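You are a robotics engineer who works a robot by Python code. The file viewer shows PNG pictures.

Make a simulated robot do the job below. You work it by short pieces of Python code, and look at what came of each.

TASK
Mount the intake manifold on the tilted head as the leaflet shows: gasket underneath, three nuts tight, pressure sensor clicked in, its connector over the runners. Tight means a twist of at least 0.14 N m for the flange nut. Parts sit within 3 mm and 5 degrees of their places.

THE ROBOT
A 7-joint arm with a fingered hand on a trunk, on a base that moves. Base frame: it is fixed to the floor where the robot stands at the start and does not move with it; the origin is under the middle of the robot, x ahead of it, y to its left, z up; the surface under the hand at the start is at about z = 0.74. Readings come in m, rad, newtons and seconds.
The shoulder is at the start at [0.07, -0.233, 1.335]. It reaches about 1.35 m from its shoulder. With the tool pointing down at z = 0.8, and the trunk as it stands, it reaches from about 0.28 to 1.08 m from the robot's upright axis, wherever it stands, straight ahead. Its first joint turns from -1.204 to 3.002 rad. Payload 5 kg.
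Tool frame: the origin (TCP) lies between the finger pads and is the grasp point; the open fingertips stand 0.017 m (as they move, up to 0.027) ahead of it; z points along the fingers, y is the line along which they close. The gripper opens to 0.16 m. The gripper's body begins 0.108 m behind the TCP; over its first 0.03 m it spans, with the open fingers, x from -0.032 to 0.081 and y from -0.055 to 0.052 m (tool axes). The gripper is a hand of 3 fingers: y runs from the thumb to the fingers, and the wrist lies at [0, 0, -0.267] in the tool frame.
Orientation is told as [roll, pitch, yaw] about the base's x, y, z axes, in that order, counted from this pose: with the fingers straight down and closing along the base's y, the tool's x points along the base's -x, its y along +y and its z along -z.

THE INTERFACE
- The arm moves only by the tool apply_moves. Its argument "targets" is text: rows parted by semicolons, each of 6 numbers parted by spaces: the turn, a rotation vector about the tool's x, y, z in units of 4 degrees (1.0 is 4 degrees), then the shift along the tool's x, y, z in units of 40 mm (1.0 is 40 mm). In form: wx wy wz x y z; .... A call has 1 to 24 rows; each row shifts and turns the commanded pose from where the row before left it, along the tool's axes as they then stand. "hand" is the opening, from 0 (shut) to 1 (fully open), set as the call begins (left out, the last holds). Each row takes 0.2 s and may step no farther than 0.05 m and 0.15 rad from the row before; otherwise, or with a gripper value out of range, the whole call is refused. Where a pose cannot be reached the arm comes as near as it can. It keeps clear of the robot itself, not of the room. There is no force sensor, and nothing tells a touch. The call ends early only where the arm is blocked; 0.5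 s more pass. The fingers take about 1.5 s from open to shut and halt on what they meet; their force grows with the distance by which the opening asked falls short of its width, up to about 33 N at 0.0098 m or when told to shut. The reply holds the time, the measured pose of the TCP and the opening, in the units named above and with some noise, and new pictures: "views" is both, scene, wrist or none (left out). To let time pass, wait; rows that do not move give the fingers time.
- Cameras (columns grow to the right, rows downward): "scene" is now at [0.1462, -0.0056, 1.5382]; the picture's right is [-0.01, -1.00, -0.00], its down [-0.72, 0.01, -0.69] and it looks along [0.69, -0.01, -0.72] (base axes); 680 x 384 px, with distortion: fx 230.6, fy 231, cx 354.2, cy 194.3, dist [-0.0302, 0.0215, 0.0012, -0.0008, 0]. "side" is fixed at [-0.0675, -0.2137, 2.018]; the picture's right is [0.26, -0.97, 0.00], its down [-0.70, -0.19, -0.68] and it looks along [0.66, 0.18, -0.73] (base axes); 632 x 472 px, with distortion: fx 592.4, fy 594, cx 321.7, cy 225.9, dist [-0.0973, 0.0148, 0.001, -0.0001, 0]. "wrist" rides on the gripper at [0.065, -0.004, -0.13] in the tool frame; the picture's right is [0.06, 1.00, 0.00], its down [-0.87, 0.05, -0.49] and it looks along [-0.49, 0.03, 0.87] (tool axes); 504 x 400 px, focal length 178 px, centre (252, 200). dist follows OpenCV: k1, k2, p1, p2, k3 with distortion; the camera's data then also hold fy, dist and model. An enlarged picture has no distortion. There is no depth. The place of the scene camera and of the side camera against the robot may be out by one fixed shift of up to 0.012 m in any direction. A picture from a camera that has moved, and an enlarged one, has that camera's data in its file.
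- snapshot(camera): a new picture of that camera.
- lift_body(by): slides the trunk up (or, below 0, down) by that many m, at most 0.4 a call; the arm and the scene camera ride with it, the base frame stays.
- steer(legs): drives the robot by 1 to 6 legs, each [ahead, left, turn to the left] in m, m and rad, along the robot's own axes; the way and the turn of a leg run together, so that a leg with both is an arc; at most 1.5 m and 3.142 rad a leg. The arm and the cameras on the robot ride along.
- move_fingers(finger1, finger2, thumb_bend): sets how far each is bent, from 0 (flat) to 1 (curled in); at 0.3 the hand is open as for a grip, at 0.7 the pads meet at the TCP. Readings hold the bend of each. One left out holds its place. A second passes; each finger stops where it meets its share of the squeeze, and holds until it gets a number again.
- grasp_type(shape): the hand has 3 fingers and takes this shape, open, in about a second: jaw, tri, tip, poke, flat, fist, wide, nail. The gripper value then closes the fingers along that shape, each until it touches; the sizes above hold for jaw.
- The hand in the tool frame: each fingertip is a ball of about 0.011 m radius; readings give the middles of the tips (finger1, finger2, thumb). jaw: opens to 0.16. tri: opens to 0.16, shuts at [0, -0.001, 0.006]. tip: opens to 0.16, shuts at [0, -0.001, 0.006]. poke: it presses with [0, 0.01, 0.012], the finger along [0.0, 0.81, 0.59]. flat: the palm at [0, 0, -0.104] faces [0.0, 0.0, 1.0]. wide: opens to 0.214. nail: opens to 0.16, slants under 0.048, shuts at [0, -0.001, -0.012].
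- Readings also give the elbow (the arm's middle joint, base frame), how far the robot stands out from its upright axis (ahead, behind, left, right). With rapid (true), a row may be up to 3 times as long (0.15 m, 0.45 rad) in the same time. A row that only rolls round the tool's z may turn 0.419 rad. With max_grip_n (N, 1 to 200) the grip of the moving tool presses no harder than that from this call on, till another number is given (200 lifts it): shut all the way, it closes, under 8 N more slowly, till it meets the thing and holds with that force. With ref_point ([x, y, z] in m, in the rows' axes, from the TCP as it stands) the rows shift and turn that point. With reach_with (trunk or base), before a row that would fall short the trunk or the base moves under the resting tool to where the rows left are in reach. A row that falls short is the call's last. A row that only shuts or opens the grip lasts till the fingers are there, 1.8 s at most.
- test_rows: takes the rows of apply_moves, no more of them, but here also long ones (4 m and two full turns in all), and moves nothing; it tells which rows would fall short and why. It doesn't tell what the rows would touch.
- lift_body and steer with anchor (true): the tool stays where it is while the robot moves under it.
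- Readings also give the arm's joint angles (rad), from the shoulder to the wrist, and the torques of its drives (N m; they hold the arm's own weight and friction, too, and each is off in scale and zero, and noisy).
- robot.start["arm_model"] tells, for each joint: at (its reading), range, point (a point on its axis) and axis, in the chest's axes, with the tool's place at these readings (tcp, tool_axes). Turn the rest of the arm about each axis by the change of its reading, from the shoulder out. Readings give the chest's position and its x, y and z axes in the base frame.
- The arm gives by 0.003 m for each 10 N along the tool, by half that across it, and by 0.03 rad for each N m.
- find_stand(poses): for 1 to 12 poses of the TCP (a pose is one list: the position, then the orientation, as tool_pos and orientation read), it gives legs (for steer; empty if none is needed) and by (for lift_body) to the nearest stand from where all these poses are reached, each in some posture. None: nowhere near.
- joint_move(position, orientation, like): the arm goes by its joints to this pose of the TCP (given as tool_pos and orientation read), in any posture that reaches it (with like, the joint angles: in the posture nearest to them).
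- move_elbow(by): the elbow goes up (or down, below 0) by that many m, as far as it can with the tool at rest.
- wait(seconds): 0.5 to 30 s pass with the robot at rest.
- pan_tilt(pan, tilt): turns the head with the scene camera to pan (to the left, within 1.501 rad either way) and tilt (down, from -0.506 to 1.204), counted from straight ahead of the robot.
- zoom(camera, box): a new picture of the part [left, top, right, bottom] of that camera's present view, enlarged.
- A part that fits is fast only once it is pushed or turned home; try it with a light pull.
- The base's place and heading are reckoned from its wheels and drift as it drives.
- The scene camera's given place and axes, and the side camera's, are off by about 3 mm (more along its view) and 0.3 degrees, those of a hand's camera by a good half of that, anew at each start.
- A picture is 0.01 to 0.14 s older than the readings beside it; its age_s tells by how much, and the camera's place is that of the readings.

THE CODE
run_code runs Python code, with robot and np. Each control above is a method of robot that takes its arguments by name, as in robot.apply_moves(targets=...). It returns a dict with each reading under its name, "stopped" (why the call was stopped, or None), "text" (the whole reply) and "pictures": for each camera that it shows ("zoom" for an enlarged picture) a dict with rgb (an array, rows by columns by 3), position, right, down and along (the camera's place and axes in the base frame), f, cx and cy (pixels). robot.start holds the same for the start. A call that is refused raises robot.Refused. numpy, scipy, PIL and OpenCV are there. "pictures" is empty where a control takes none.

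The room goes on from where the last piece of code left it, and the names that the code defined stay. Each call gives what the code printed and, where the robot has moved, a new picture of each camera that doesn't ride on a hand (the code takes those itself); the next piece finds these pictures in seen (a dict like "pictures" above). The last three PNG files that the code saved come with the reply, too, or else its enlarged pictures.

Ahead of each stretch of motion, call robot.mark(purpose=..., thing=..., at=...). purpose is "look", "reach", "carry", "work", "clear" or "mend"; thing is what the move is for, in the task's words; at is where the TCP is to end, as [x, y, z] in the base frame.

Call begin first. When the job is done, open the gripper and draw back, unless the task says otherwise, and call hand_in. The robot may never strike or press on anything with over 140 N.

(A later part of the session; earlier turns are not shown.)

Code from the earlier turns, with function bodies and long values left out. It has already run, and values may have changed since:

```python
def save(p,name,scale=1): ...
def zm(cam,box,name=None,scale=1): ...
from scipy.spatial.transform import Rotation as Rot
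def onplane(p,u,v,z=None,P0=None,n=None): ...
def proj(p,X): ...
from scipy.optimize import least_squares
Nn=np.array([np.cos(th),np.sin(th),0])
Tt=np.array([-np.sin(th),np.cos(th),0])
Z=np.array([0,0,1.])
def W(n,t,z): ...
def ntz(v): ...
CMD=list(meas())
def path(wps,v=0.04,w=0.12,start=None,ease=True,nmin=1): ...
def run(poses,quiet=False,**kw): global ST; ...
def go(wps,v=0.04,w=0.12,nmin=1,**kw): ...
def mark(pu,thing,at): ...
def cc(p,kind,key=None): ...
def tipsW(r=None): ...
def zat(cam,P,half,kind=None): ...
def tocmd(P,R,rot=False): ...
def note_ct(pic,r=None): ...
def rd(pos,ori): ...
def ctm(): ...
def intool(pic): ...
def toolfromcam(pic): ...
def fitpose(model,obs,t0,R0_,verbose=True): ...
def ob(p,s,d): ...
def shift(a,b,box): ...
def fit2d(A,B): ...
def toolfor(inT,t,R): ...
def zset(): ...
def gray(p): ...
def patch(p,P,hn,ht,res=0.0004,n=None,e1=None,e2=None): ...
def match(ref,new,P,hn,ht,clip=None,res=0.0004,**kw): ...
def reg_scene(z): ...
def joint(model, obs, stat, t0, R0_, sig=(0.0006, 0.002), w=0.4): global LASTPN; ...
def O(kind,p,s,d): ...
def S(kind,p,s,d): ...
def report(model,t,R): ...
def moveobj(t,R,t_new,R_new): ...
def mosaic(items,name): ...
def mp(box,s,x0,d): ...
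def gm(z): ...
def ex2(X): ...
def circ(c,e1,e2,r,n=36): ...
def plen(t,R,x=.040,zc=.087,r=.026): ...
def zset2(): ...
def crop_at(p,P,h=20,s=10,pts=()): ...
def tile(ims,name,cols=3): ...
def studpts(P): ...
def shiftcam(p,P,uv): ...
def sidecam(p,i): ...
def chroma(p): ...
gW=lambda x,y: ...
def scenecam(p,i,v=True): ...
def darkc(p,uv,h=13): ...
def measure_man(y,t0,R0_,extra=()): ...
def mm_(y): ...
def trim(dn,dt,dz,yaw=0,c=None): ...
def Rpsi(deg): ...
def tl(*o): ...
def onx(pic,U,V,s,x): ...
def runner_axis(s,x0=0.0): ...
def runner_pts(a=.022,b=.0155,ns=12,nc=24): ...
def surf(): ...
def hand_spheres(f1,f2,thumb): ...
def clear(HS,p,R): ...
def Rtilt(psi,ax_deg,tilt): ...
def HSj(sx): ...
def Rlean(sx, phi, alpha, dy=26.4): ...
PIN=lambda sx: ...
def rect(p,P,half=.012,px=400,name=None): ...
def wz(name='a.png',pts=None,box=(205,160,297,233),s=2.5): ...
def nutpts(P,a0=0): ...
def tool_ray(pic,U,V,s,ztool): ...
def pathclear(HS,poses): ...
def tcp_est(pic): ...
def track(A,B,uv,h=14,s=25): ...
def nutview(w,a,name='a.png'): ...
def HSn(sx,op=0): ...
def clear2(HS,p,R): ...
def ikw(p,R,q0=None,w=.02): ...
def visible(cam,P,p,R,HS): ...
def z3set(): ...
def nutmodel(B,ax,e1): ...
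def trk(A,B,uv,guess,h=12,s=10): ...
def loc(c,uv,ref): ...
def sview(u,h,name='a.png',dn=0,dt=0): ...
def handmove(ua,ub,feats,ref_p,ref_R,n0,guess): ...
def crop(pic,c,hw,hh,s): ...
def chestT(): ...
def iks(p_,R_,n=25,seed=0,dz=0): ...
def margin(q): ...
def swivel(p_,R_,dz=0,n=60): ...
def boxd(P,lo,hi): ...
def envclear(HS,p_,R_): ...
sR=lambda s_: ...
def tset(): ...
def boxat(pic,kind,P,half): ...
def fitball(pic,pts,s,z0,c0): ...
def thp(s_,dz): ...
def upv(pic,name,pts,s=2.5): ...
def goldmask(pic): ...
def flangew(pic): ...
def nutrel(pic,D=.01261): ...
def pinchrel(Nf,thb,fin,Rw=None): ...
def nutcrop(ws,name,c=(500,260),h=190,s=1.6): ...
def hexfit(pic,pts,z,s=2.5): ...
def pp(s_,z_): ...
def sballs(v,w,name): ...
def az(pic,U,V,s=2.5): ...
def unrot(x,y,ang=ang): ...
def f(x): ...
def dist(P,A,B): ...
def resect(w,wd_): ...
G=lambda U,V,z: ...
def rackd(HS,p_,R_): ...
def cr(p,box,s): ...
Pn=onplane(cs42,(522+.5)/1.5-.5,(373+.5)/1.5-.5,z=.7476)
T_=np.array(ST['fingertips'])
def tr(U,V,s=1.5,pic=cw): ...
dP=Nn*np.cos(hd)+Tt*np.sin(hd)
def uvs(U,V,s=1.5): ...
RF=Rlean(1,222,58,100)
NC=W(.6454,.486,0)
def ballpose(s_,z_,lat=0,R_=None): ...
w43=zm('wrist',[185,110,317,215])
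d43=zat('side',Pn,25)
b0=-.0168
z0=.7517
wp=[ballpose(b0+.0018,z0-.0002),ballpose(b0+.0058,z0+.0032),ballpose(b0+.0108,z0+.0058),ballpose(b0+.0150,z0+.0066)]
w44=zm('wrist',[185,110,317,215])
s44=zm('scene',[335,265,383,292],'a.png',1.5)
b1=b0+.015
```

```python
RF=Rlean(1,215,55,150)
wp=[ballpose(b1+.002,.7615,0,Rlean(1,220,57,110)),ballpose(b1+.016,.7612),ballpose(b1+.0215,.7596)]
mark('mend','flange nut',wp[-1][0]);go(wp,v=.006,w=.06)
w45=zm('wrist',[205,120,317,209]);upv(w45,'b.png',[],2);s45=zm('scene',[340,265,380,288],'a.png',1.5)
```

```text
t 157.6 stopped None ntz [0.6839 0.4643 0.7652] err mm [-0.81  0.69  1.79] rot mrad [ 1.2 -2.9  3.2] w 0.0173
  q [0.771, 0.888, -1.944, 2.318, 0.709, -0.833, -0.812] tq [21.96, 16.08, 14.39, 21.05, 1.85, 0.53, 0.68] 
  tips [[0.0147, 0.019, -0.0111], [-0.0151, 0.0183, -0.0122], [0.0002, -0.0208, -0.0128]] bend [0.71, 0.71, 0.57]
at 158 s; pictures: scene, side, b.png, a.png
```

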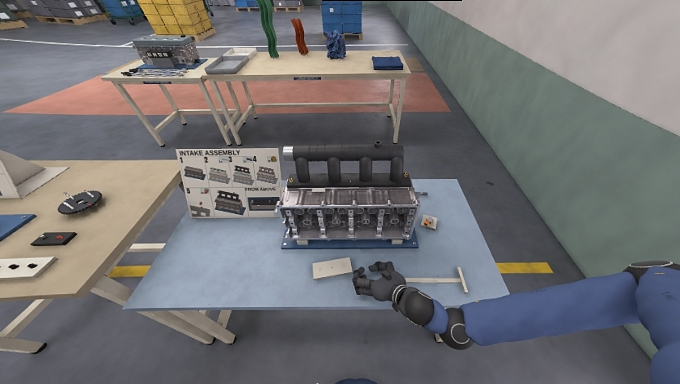

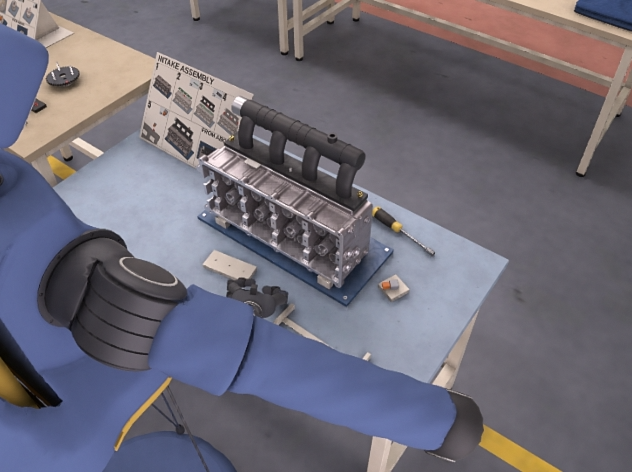

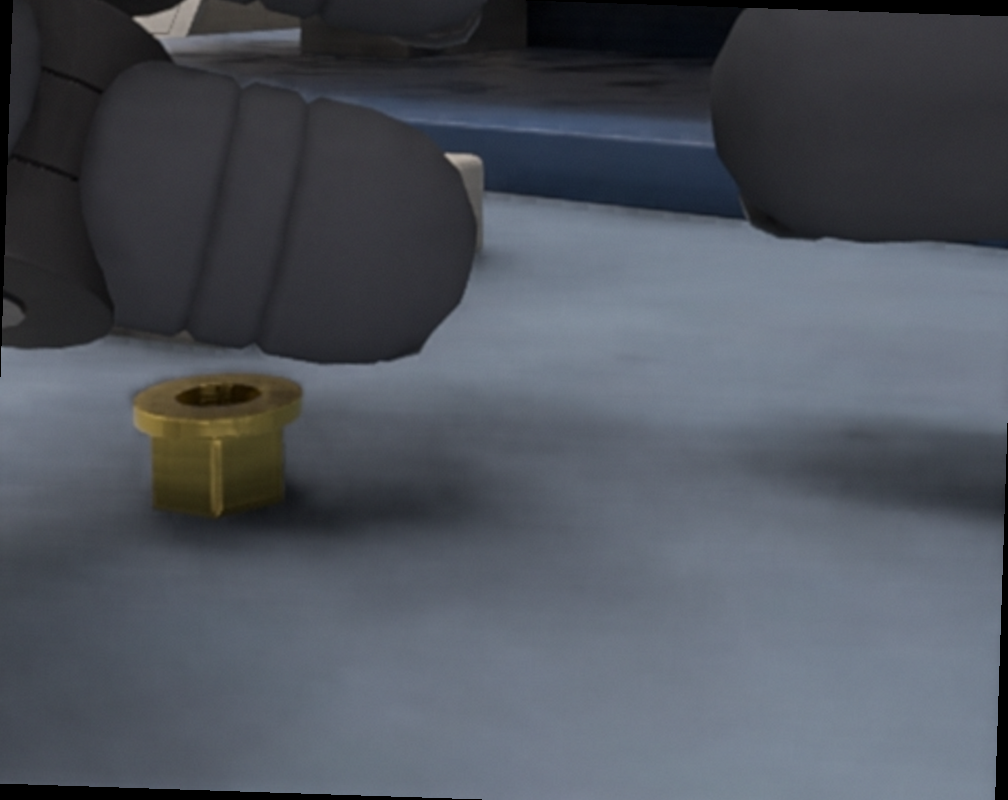

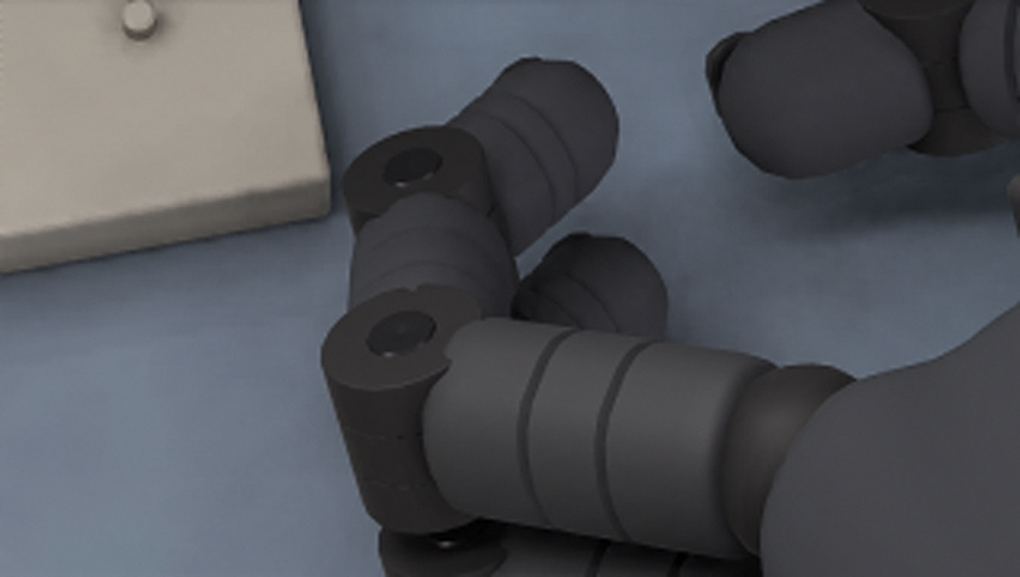

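```python
b2=b1+.0215-.0205
wp=[ballpose(b2+.008,.7594),ballpose(b2,.7580)]
mark('mend','flange nut',wp[-1][0]);go(wp,v=.006,w=.06)
w46=zm('wrist',[205,120,317,209]);upv(w46,'b.png',[],2);s46=zm('scene',[340,265,380,288],'a.png',1.5)
```

```text
t 158.8 stopped None ntz [0.6707 0.4798 0.7635] err mm [-0.01  1.15  1.69] rot mrad [-1.   0.5 -4.7] w 0.0174
  q [0.724, 0.852, -1.934, 2.325, 0.784, -0.855, -0.895] tq [19.08, 17.76, 13.54, 21.1, 1.48, 0.32, 0.4] 
  tips [[0.0155, 0.0193, -0.0123], [-0.0151, 0.0183, -0.0122], [0.0002, -0.0208, -0.0128]] bend [0.71, 0.71, 0.57]
at 159 s; pictures: scene, side, b.png, a.png
```

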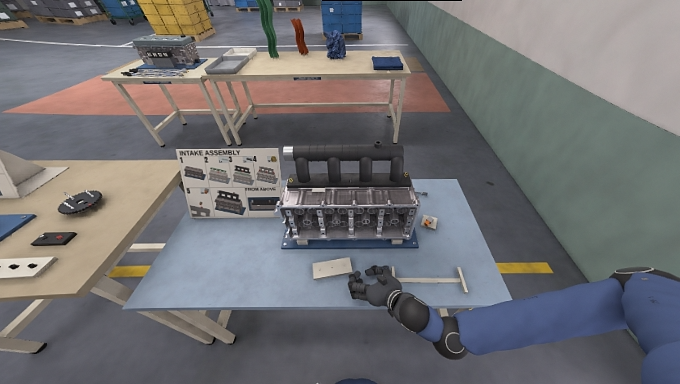

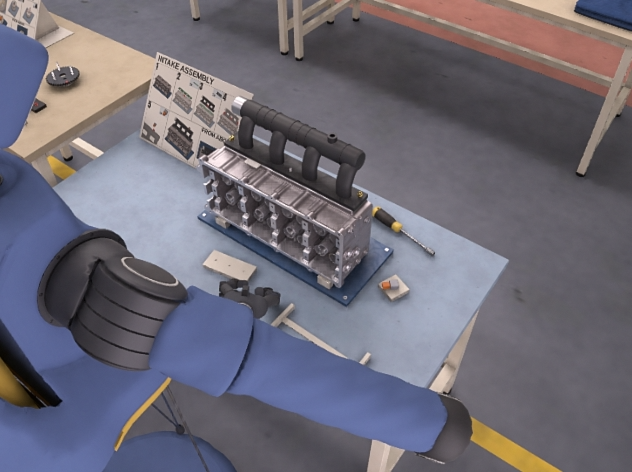

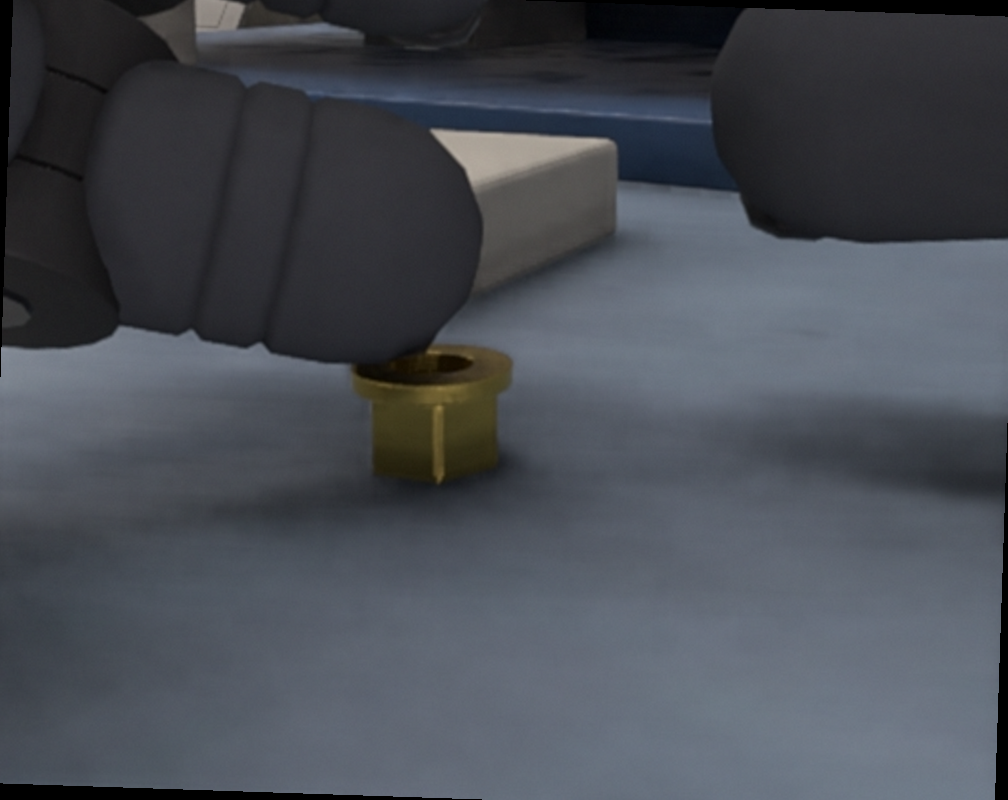

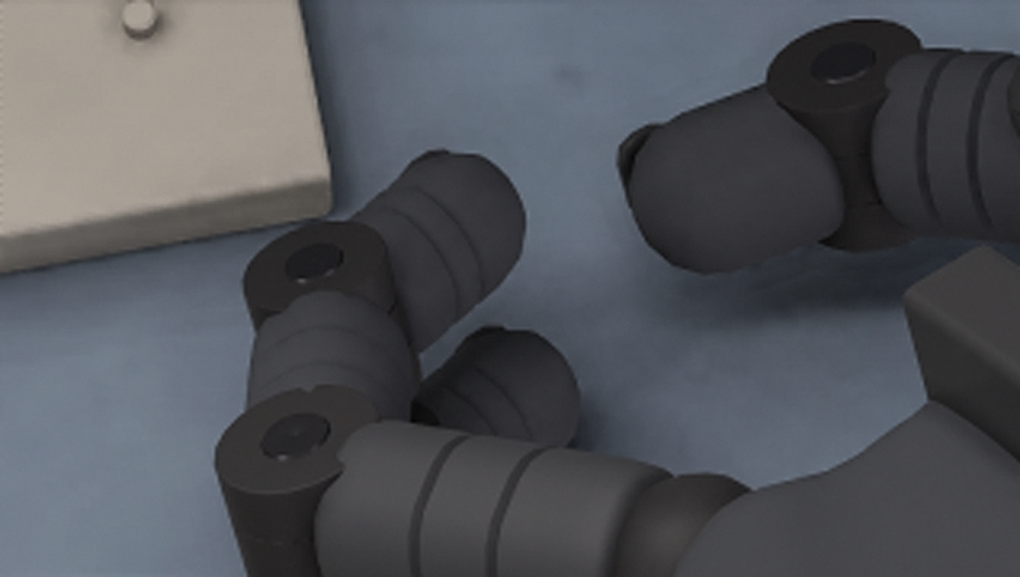

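```python
NC=NC+dP*(b2+.0067);hd=np.radians(73);dP0=dP;dP=Nn*np.cos(hd)+Tt*np.sin(hd)
print(ntz(NC))
wp=[(CMD[0]+Z*.0022+dP*.001,RF),ballpose(.0100,.7596),ballpose(.0108,.7566)]
print([rackd(HSn(1,7),*ballpose(s_,z_)) for s_,z_ in((.011,.756),(.02,.7516),(.03,.752))])
mark('mend','flange nut',wp[-1][0]);go(wp,v=.004,w=.06)
w47=zm('wrist',[215,130,307,203]);upv(w47,'b.png',[],2);s47=zm('scene',[340,265,380,288],'a.png',1.5)
```

```text
[0.6494 0.4817 0.    ]
[(np.float64(21.3), np.float64(6.2), np.float64(14.0)), (np.float64(25.6), np.float64(1.8), np.float64(5.2)), (np.float64(34.3), np.float64(2.2), np.float64(-3.6))]
t 160.1 stopped None ntz [0.6779 0.4858 0.7618] err mm [-0.49  1.76  1.39] rot mrad [ 0.4 -1.1 -3.8] w 0.0177
  q [0.733, 0.84, -1.925, 2.309, 0.761, -0.864, -0.869] tq [21.93, 16.26, 14.17, 20.03, 1.76, 0.45, 0.42] 
  tips [[0.0146, 0.0203, -0.0124], [-0.0151, 0.0183, -0.0122], [0.0002, -0.0208, -0.0128]] bend [0.71, 0.71, 0.57]
at 160 s; pictures: scene, side, b.png, a.png
```

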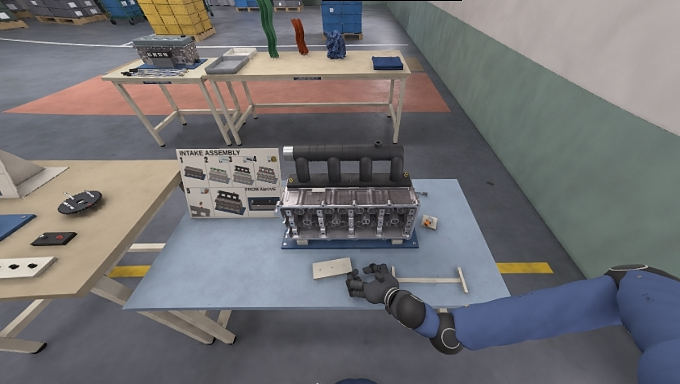

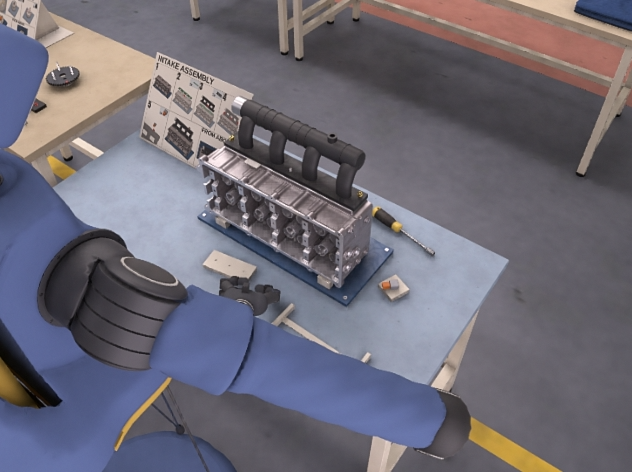

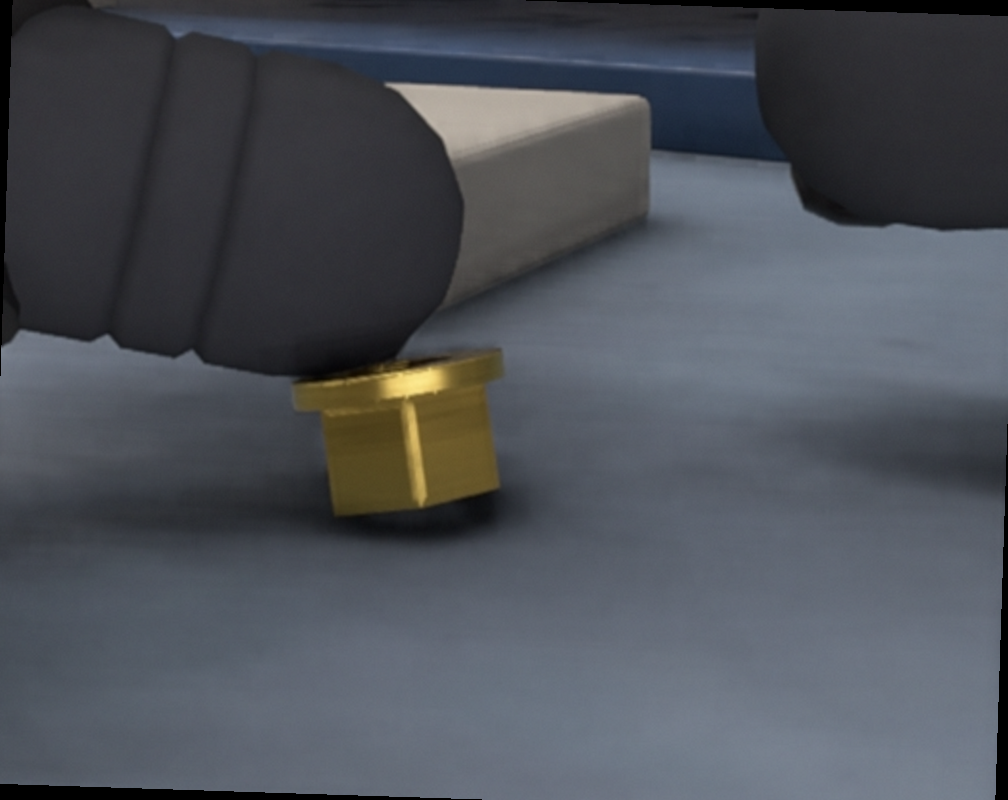

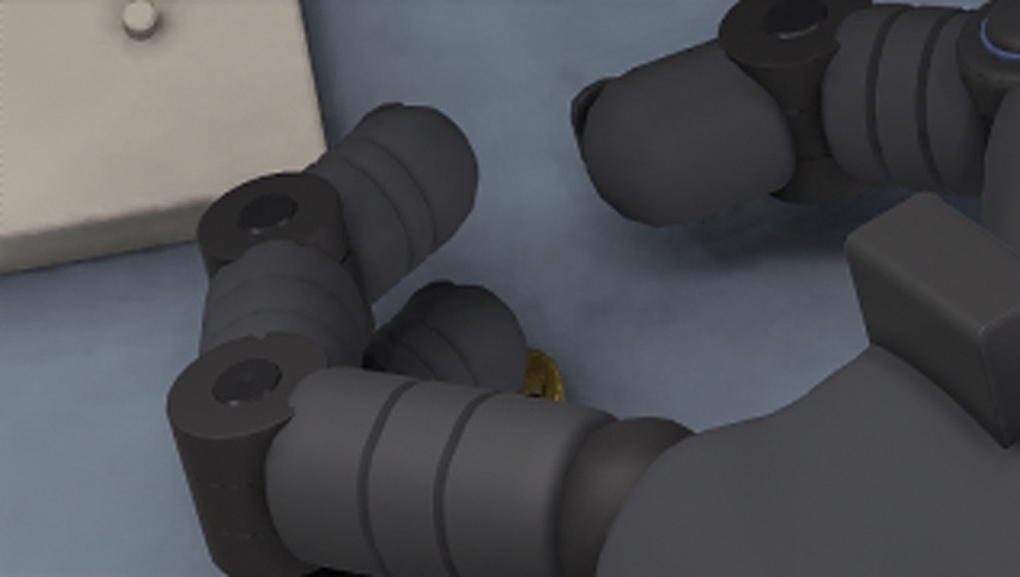

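```python
wp=[ballpose(.0140,.7548),ballpose(.0168,.7528),ballpose(.0185,.7512)]
mark('mend','flange nut',wp[-1][0]);go(wp,v=.0018,w=.06)
w48=zm('wrist',[215,130,307,203]);upv(w48,'b.png',[],2)
```

```text
t 162.0 stopped None ntz [0.6792 0.4916 0.7551] err mm [-1.51  0.2   0.09] rot mrad [ 0.4 -1.1 -3.8] w 0.0177
  q [0.74, 0.82, -1.936, 2.293, 0.771, -0.867, -0.867] tq [21.39, 14.22, 13.69, 20.5, 1.13, 0.12, 0.35] 
  tips [[0.0152, 0.0194, -0.0116], [-0.0151, 0.0183, -0.0122], [0.0002, -0.0208, -0.0128]] bend [0.71, 0.71, 0.57]
at 162 s; pictures: scene, side, b.png
```

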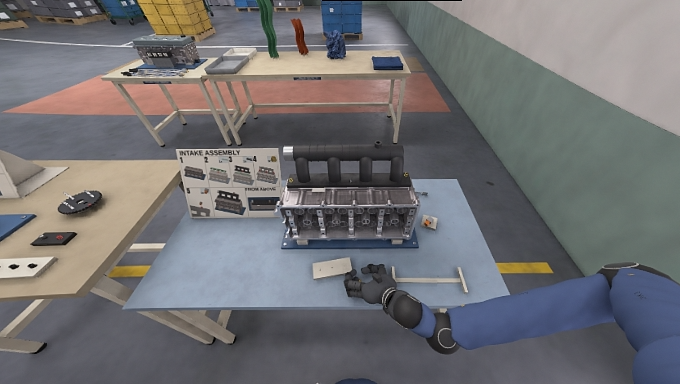

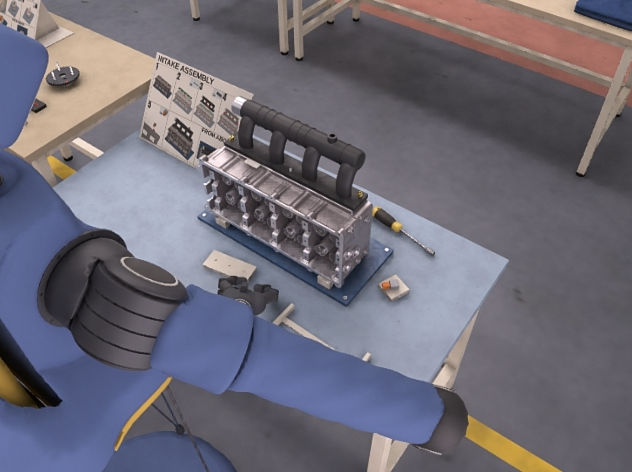

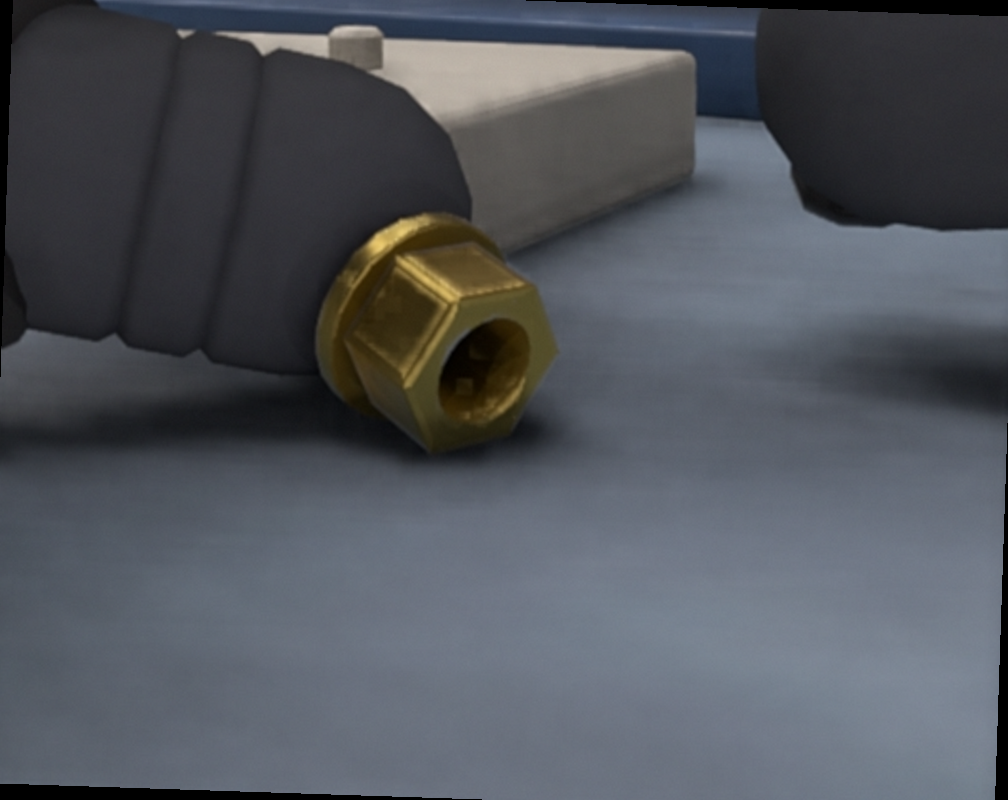

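```python
wp=[ballpose(.0205,.7535),ballpose(.0195,.7610),ballpose(.0140,.7655),ballpose(.0095,.7655),ballpose(.0090,.7634)]
mark('mend','flange nut',wp[-1][0]);go(wp,v=.004,w=.06)
w49=zm('wrist',[215,120,307,193]);upv(w49,'b.png',[],2);s49=zm('scene',[340,265,380,288],'a.png',1.5)
```

```text
t 164.0 stopped None ntz [0.6773 0.4837 0.7682] err mm [-0.59  1.43  0.99] rot mrad [-0.1 -1.3 -4.7] w 0.0177
  q [0.742, 0.846, -1.929, 2.325, 0.764, -0.871, -0.874] tq [21.01, 14.99, 14.48, 20.64, 1.71, 0.71, 0.44] 
  tips [[0.0152, 0.0194, -0.0116], [-0.0151, 0.0183, -0.0122], [0.0002, -0.0208, -0.0128]] bend [0.71, 0.71, 0.57]
at 164 s; pictures: scene, side, b.png, a.png
```

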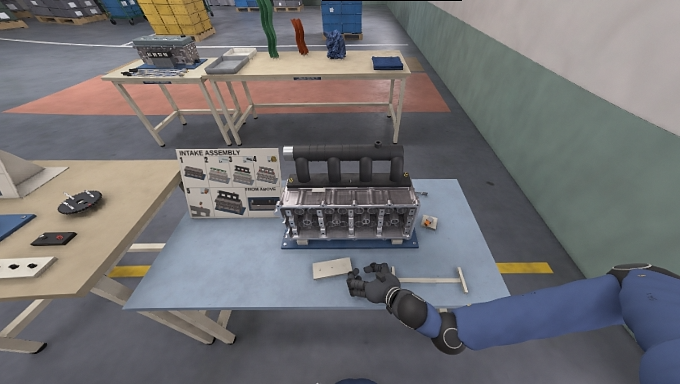

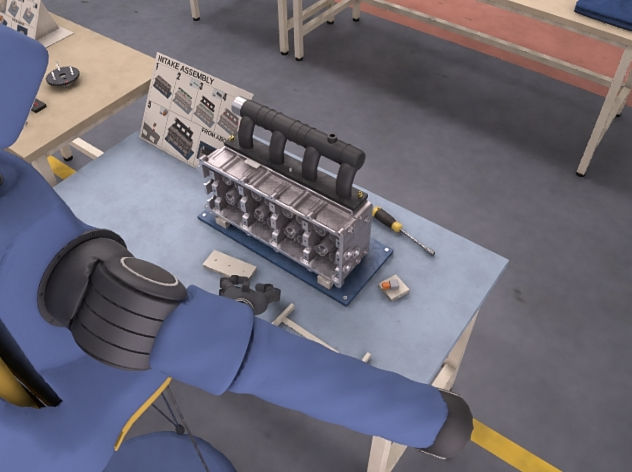

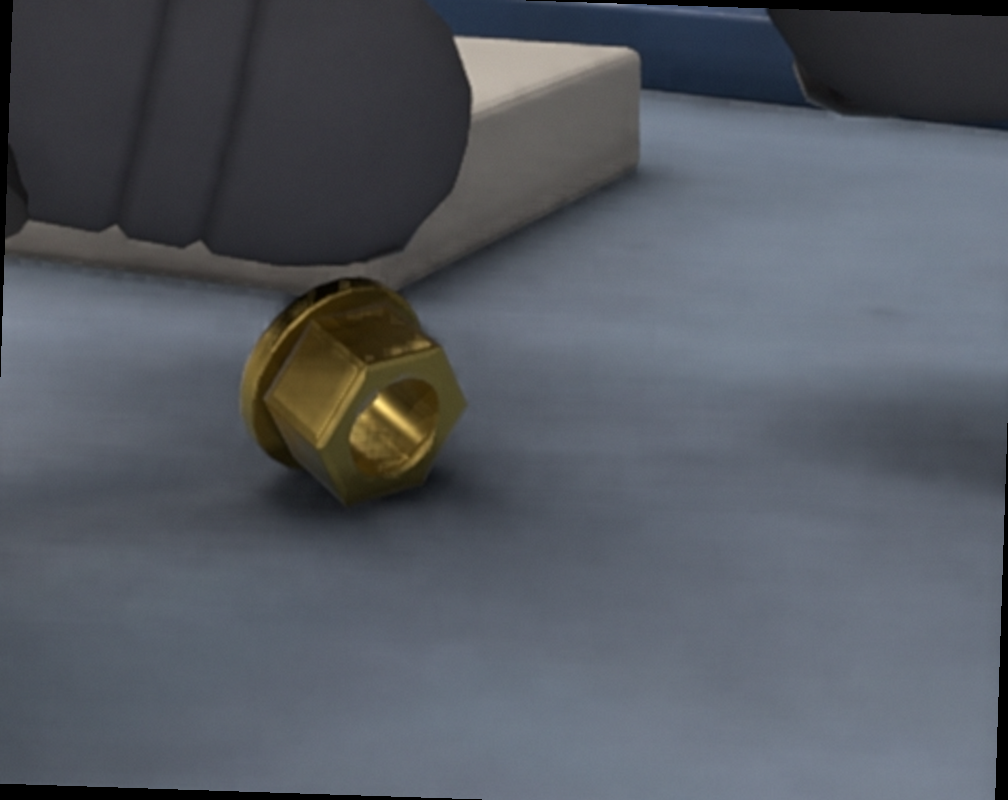

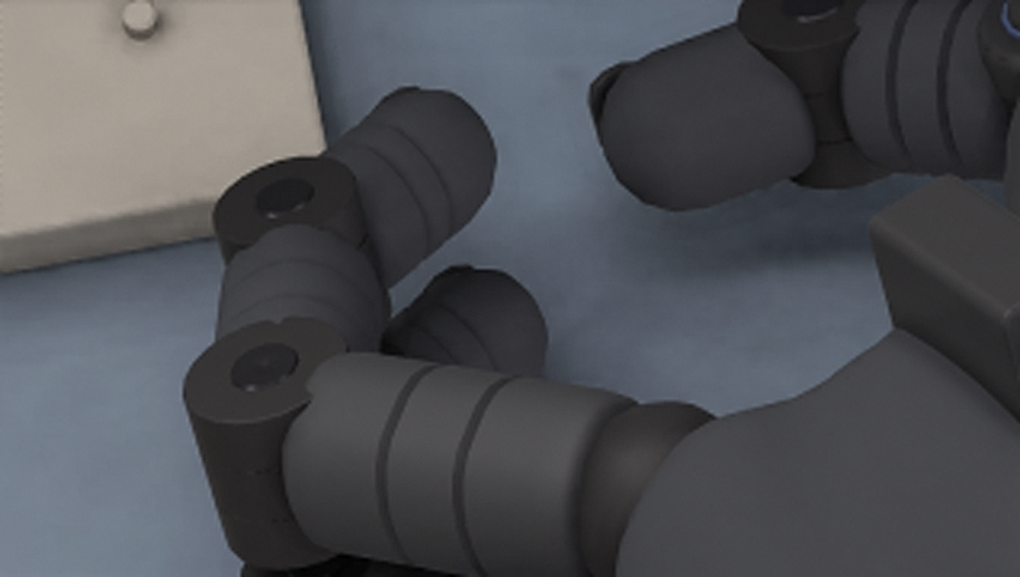

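```python
wp=[ballpose(.0093,.7622),ballpose(.0140,.7618),ballpose(.0185,.7608),ballpose(.0215,.7597)]
mark('mend','flange nut',wp[-1][0]);go(wp,v=.0018,w=.06)
w50=zm('wrist',[215,120,307,193]);upv(w50,'b.png',[],2)
```

```text
t 166.0 stopped None ntz [0.6812 0.4955 0.7631] err mm [-0.32  1.21 -0.41] rot mrad [-0.1 -1.3 -4.7] w 0.0177
  q [0.737, 0.822, -1.92, 2.307, 0.764, -0.881, -0.874] tq [22.05, 14.93, 14.15, 20.1, 1.63, 0.51, 0.48] 
  tips [[0.0152, 0.0194, -0.0116], [-0.0151, 0.0183, -0.0122], [0.0002, -0.0208, -0.0128]] bend [0.71, 0.71, 0.57]
at 166 s; pictures: scene, side, b.png
```

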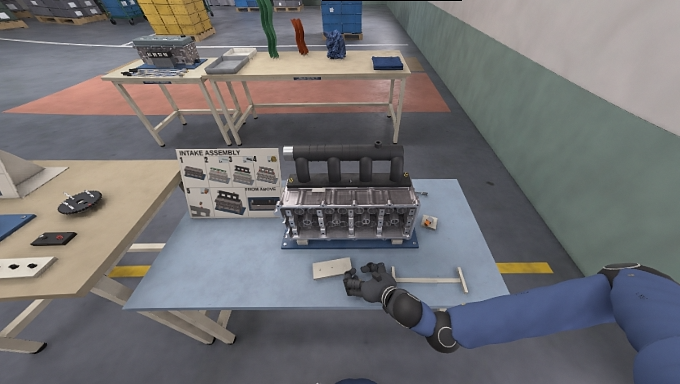

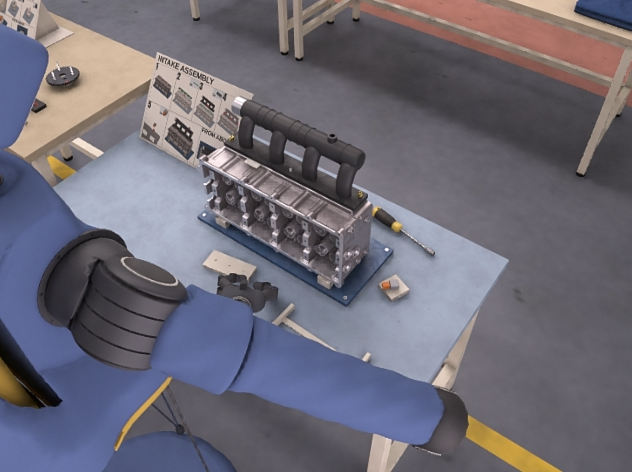

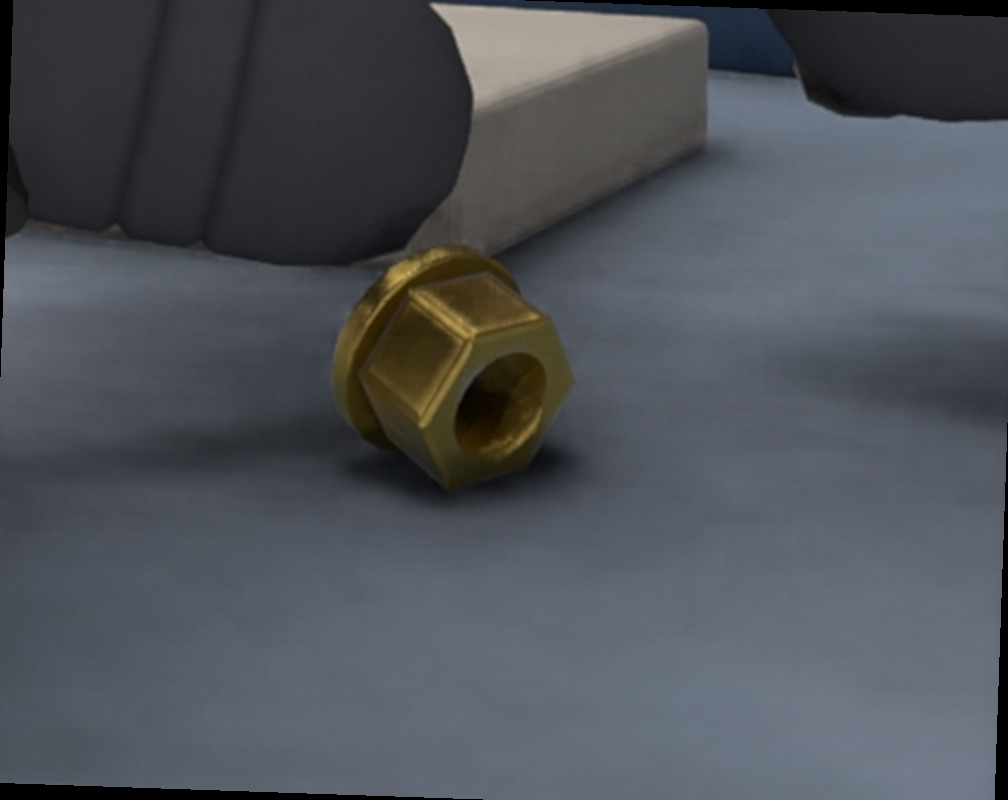

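```python
def unrotv(pic,U,V,s=2):
    a=proj(cc(pic,'wrist'),pic['position']+np.array(pic['along'])*.15+Z*.01)-proj(cc(pic,'wrist'),pic['position']+np.array(pic['along'])*.15)
    ang=np.arctan2(a[0],-a[1]);H,Wd=pic['rgb'].shape[:2];cx,cy=Wd*s/2-.5,H*s/2-.5;dx,dy=U-cx,V-cy
    x=dx*np.cos(ang)-dy*np.sin(ang);y=dx*np.sin(ang)+dy*np.cos(ang)
    return (x+cx+.5)/s-.5,(y+cy+.5)/s-.5
OBSn={'w48':(w48,[(537,287),(559,351),(510,434),(433,453),(405,388),(455,301)],[(476,241),(396,258),(345,338)]),
'w49':(w49,[(441,346),(468,403),(424,484),(350,506),(320,449),(366,366)],[None,(311,320),(263,398)]),
'w50':(w50,[(550,318),(574,381),(528,467),(450,490),(422,429),(471,340)],[(487,272),(412,290),(362,372)])}
RES={}
for k,(pic,he,hb) in OBSn.items():
    ct=intool(pic);uv=[unrotv(pic,*p) for p in he];ub=[(i,unrotv(pic,*p)) for i,p in zip((0,5,4),hb) if p]
    def mod(x):
        R_=Rot.from_rotvec(x[3:]).as_matrix();cs_=[np.array([np.cos(i*np.pi/3),np.sin(i*np.pi/3),0])*.0057 for i in range(6)]
        return [x[:3]+R_@c for c in cs_],[x[:3]+R_@(c+[0,0,.0066]) for c in cs_],R_
    def f(x):
        a,b,_=mod(x);return np.r_[np.concatenate([proj(ct,p)-u for p,u in zip(a,uv)]),np.concatenate([proj(ct,b[i])-u for i,u in ub])]
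    best=min((least_squares(f,np.r_[.025,.018,-.015,Rot.random(random_state=i).as_rotvec()],x_scale=[1e-3]*3+[.1]*3) for i in range(12)),key=lambda r:r.cost)
    a,b,R_=mod(best.x);axw=RF@R_[:,2];fc=RF@(best.x[:3]+R_[:,2]*.0081-np.array([.015,.0194,-.0116]))
    up=Z-axw*(axw@Z);up/=np.linalg.norm(up);top=fc+up*.0066
    print(k,round(best.cost,2),'axis hd',round(np.degrees(np.arctan2(axw@Tt,axw@Nn)),1),'elev',round(np.degrees(np.arcsin(axw[2])),1),'rim top rel ball s,lat,z',np.round(np.array([top@dP,top@np.cross(Z,dP),top[2]])*1e3,1))
```

```text
w48 5.02 axis hd 73.1 elev 15.2 rim top rel ball s,lat,z [-11.1  -2.2   2.6]
w49 1.24 axis hd 75.2 elev 13.0 rim top rel ball s,lat,z [ -1.9  -1.  -10. ]
w50 4.96 axis hd 73.8 elev 13.8 rim top rel ball s,lat,z [-12.1  -2.1  -6. ]
at 166 s; pictures: none, as the robot has not moved
```

```python
L_=-.0013
wp=[ballpose(.0195,.7630,L_),ballpose(.0140,.7650,L_),ballpose(.0104,.7645,L_),ballpose(.0102,.7617,L_),ballpose(.0150,.7606,L_)]
mark('mend','flange nut',ballpose(.022,.758,L_)[0]);run(path(wp[:3],.004,.06,ease=False)+path(wp[3:],.0016,.06,start=wp[2],ease=False))
w51=zm('wrist',[215,120,307,193]);upv(w51,'b.png',[],2)
```

```text
t 168.1 stopped None ntz [0.6802 0.4872 0.7664] err mm [-0.71 -0.5   1.99] rot mrad [ 3.3 -1.9 -4.6] w 0.0174
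  q [0.747, 0.834, -1.93, 2.314, 0.757, -0.874, -0.86] tq [20.2, 16.22, 14.0, 18.32, 1.26, -0.15, 0.21] 
  tips [[0.0152, 0.0194, -0.0116], [-0.0151, 0.0183, -0.0122], [0.0002, -0.0208, -0.0128]] bend [0.71, 0.71, 0.57]
at 168 s; pictures: scene, side, b.png
```

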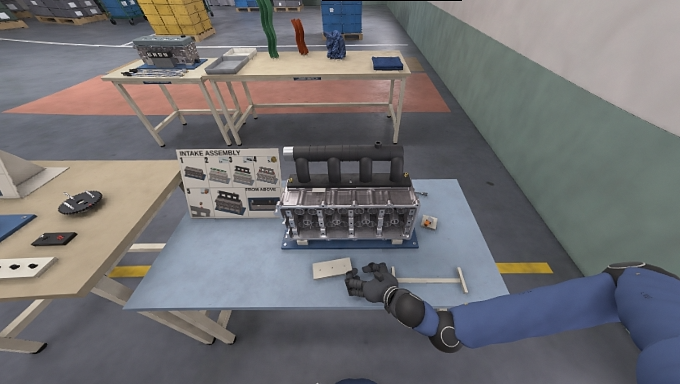

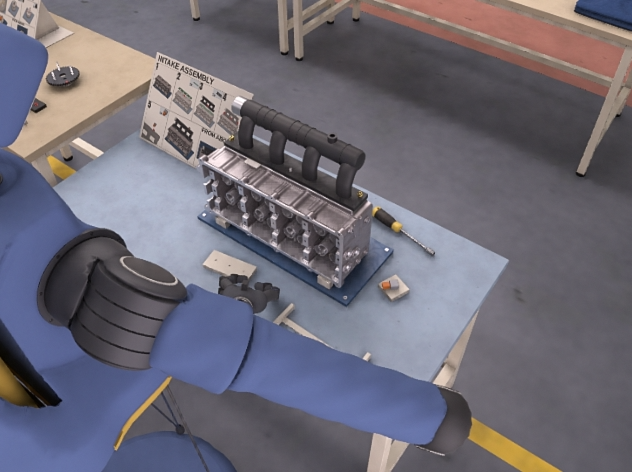

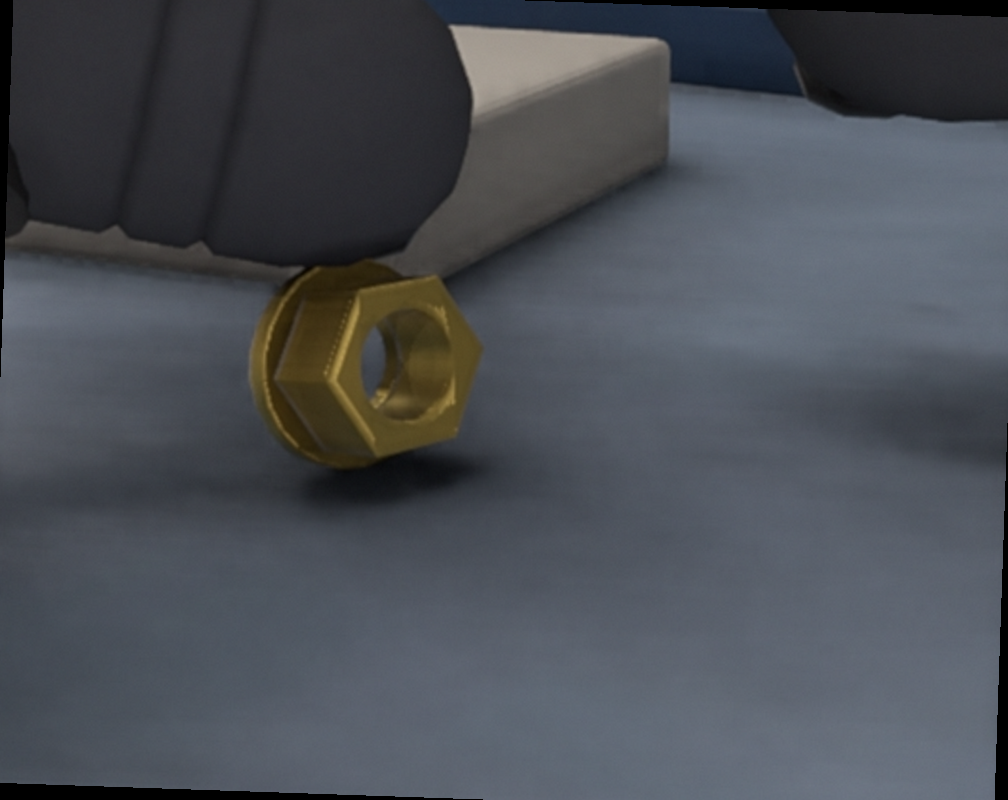

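```python
wp=[ballpose(.0180,.7597,L_),ballpose(.0212,.7582,L_)]
go(wp,v=.0016,w=.06)
w52=zm('wrist',[215,120,307,193]);upv(w52,'b.png',[],2)
```

```text
t 170.2 stopped None ntz [0.6823 0.4947 0.7636] err mm [-0.43  1.09  1.59] rot mrad [ 1.3 -1.7 -5. ] w 0.0175
  q [0.742, 0.82, -1.925, 2.304, 0.763, -0.88, -0.867] tq [22.27, 14.97, 13.88, 19.88, 1.65, 0.39, 0.33] 
  tips [[0.0152, 0.0194, -0.0116], [-0.0151, 0.0183, -0.0122], [0.0002, -0.0208, -0.0128]] bend [0.71, 0.71, 0.57]
at 170 s; pictures: scene, side, b.png
```

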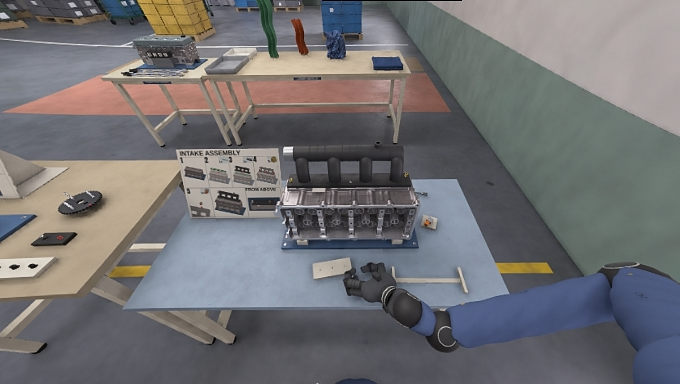

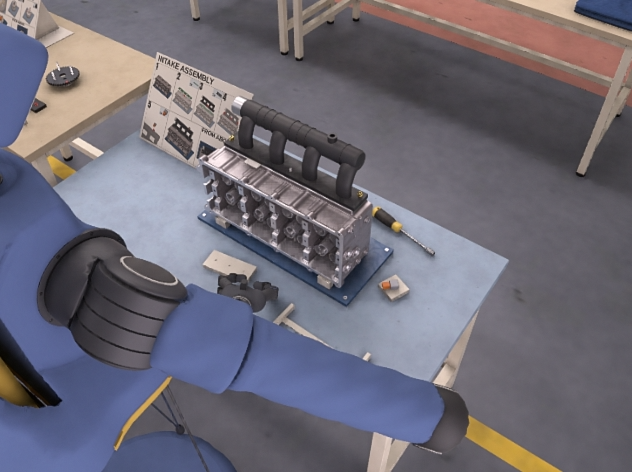

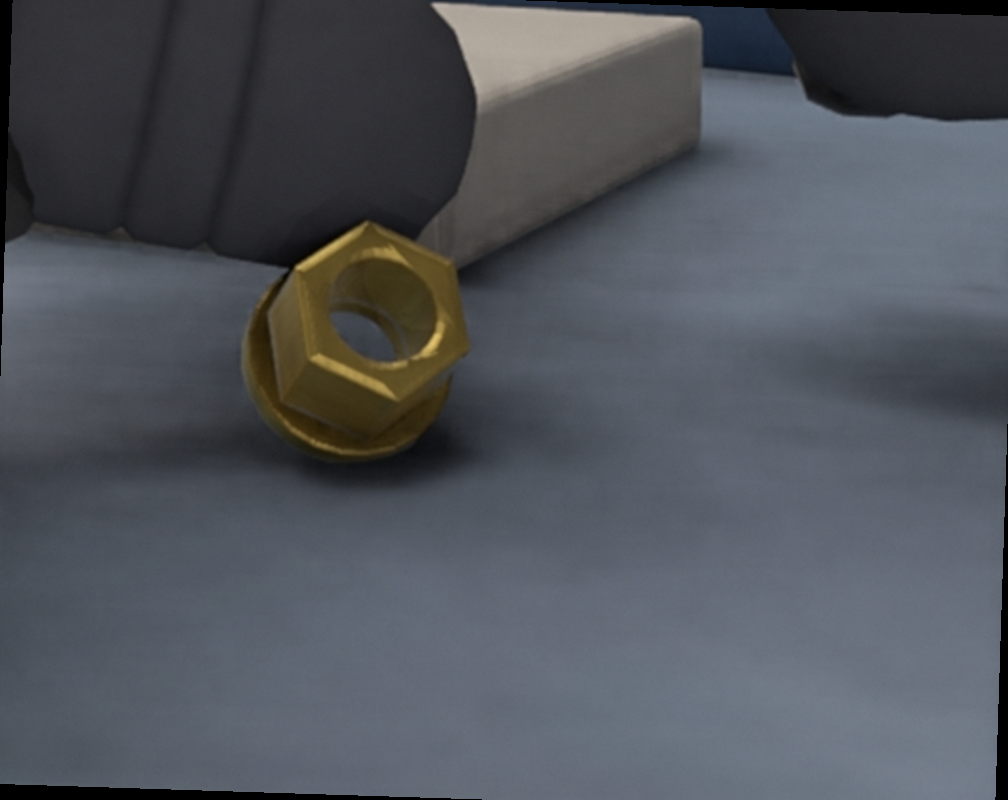

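```python
wp=[ballpose(.0255,.7582,L_-.0008),ballpose(.0295,.7605,L_-.0015),ballpose(.031,.768,L_-.0015)]
mark('clear','flange nut',wp[-1][0]);go(wp,v=.003,w=.06)
w53=zm('wrist',[215,110,307,183]);upv(w53,'b.png',[],2)
```

```text
t 172.1 stopped None ntz [0.686  0.5041 0.7706] err mm [-1.    1.57 -1.21] rot mrad [ 2.2 -3.5 -5. ] w 0.0175
  q [0.745, 0.805, -1.911, 2.309, 0.756, -0.906, -0.867] tq [22.72, 14.7, 15.61, 20.52, 1.71, 0.62, 0.39] 
  tips [[0.0152, 0.0194, -0.0116], [-0.0151, 0.0183, -0.0122], [0.0002, -0.0208, -0.0128]] bend [0.71, 0.71, 0.57]
at 172 s; pictures: scene, side, b.png
```

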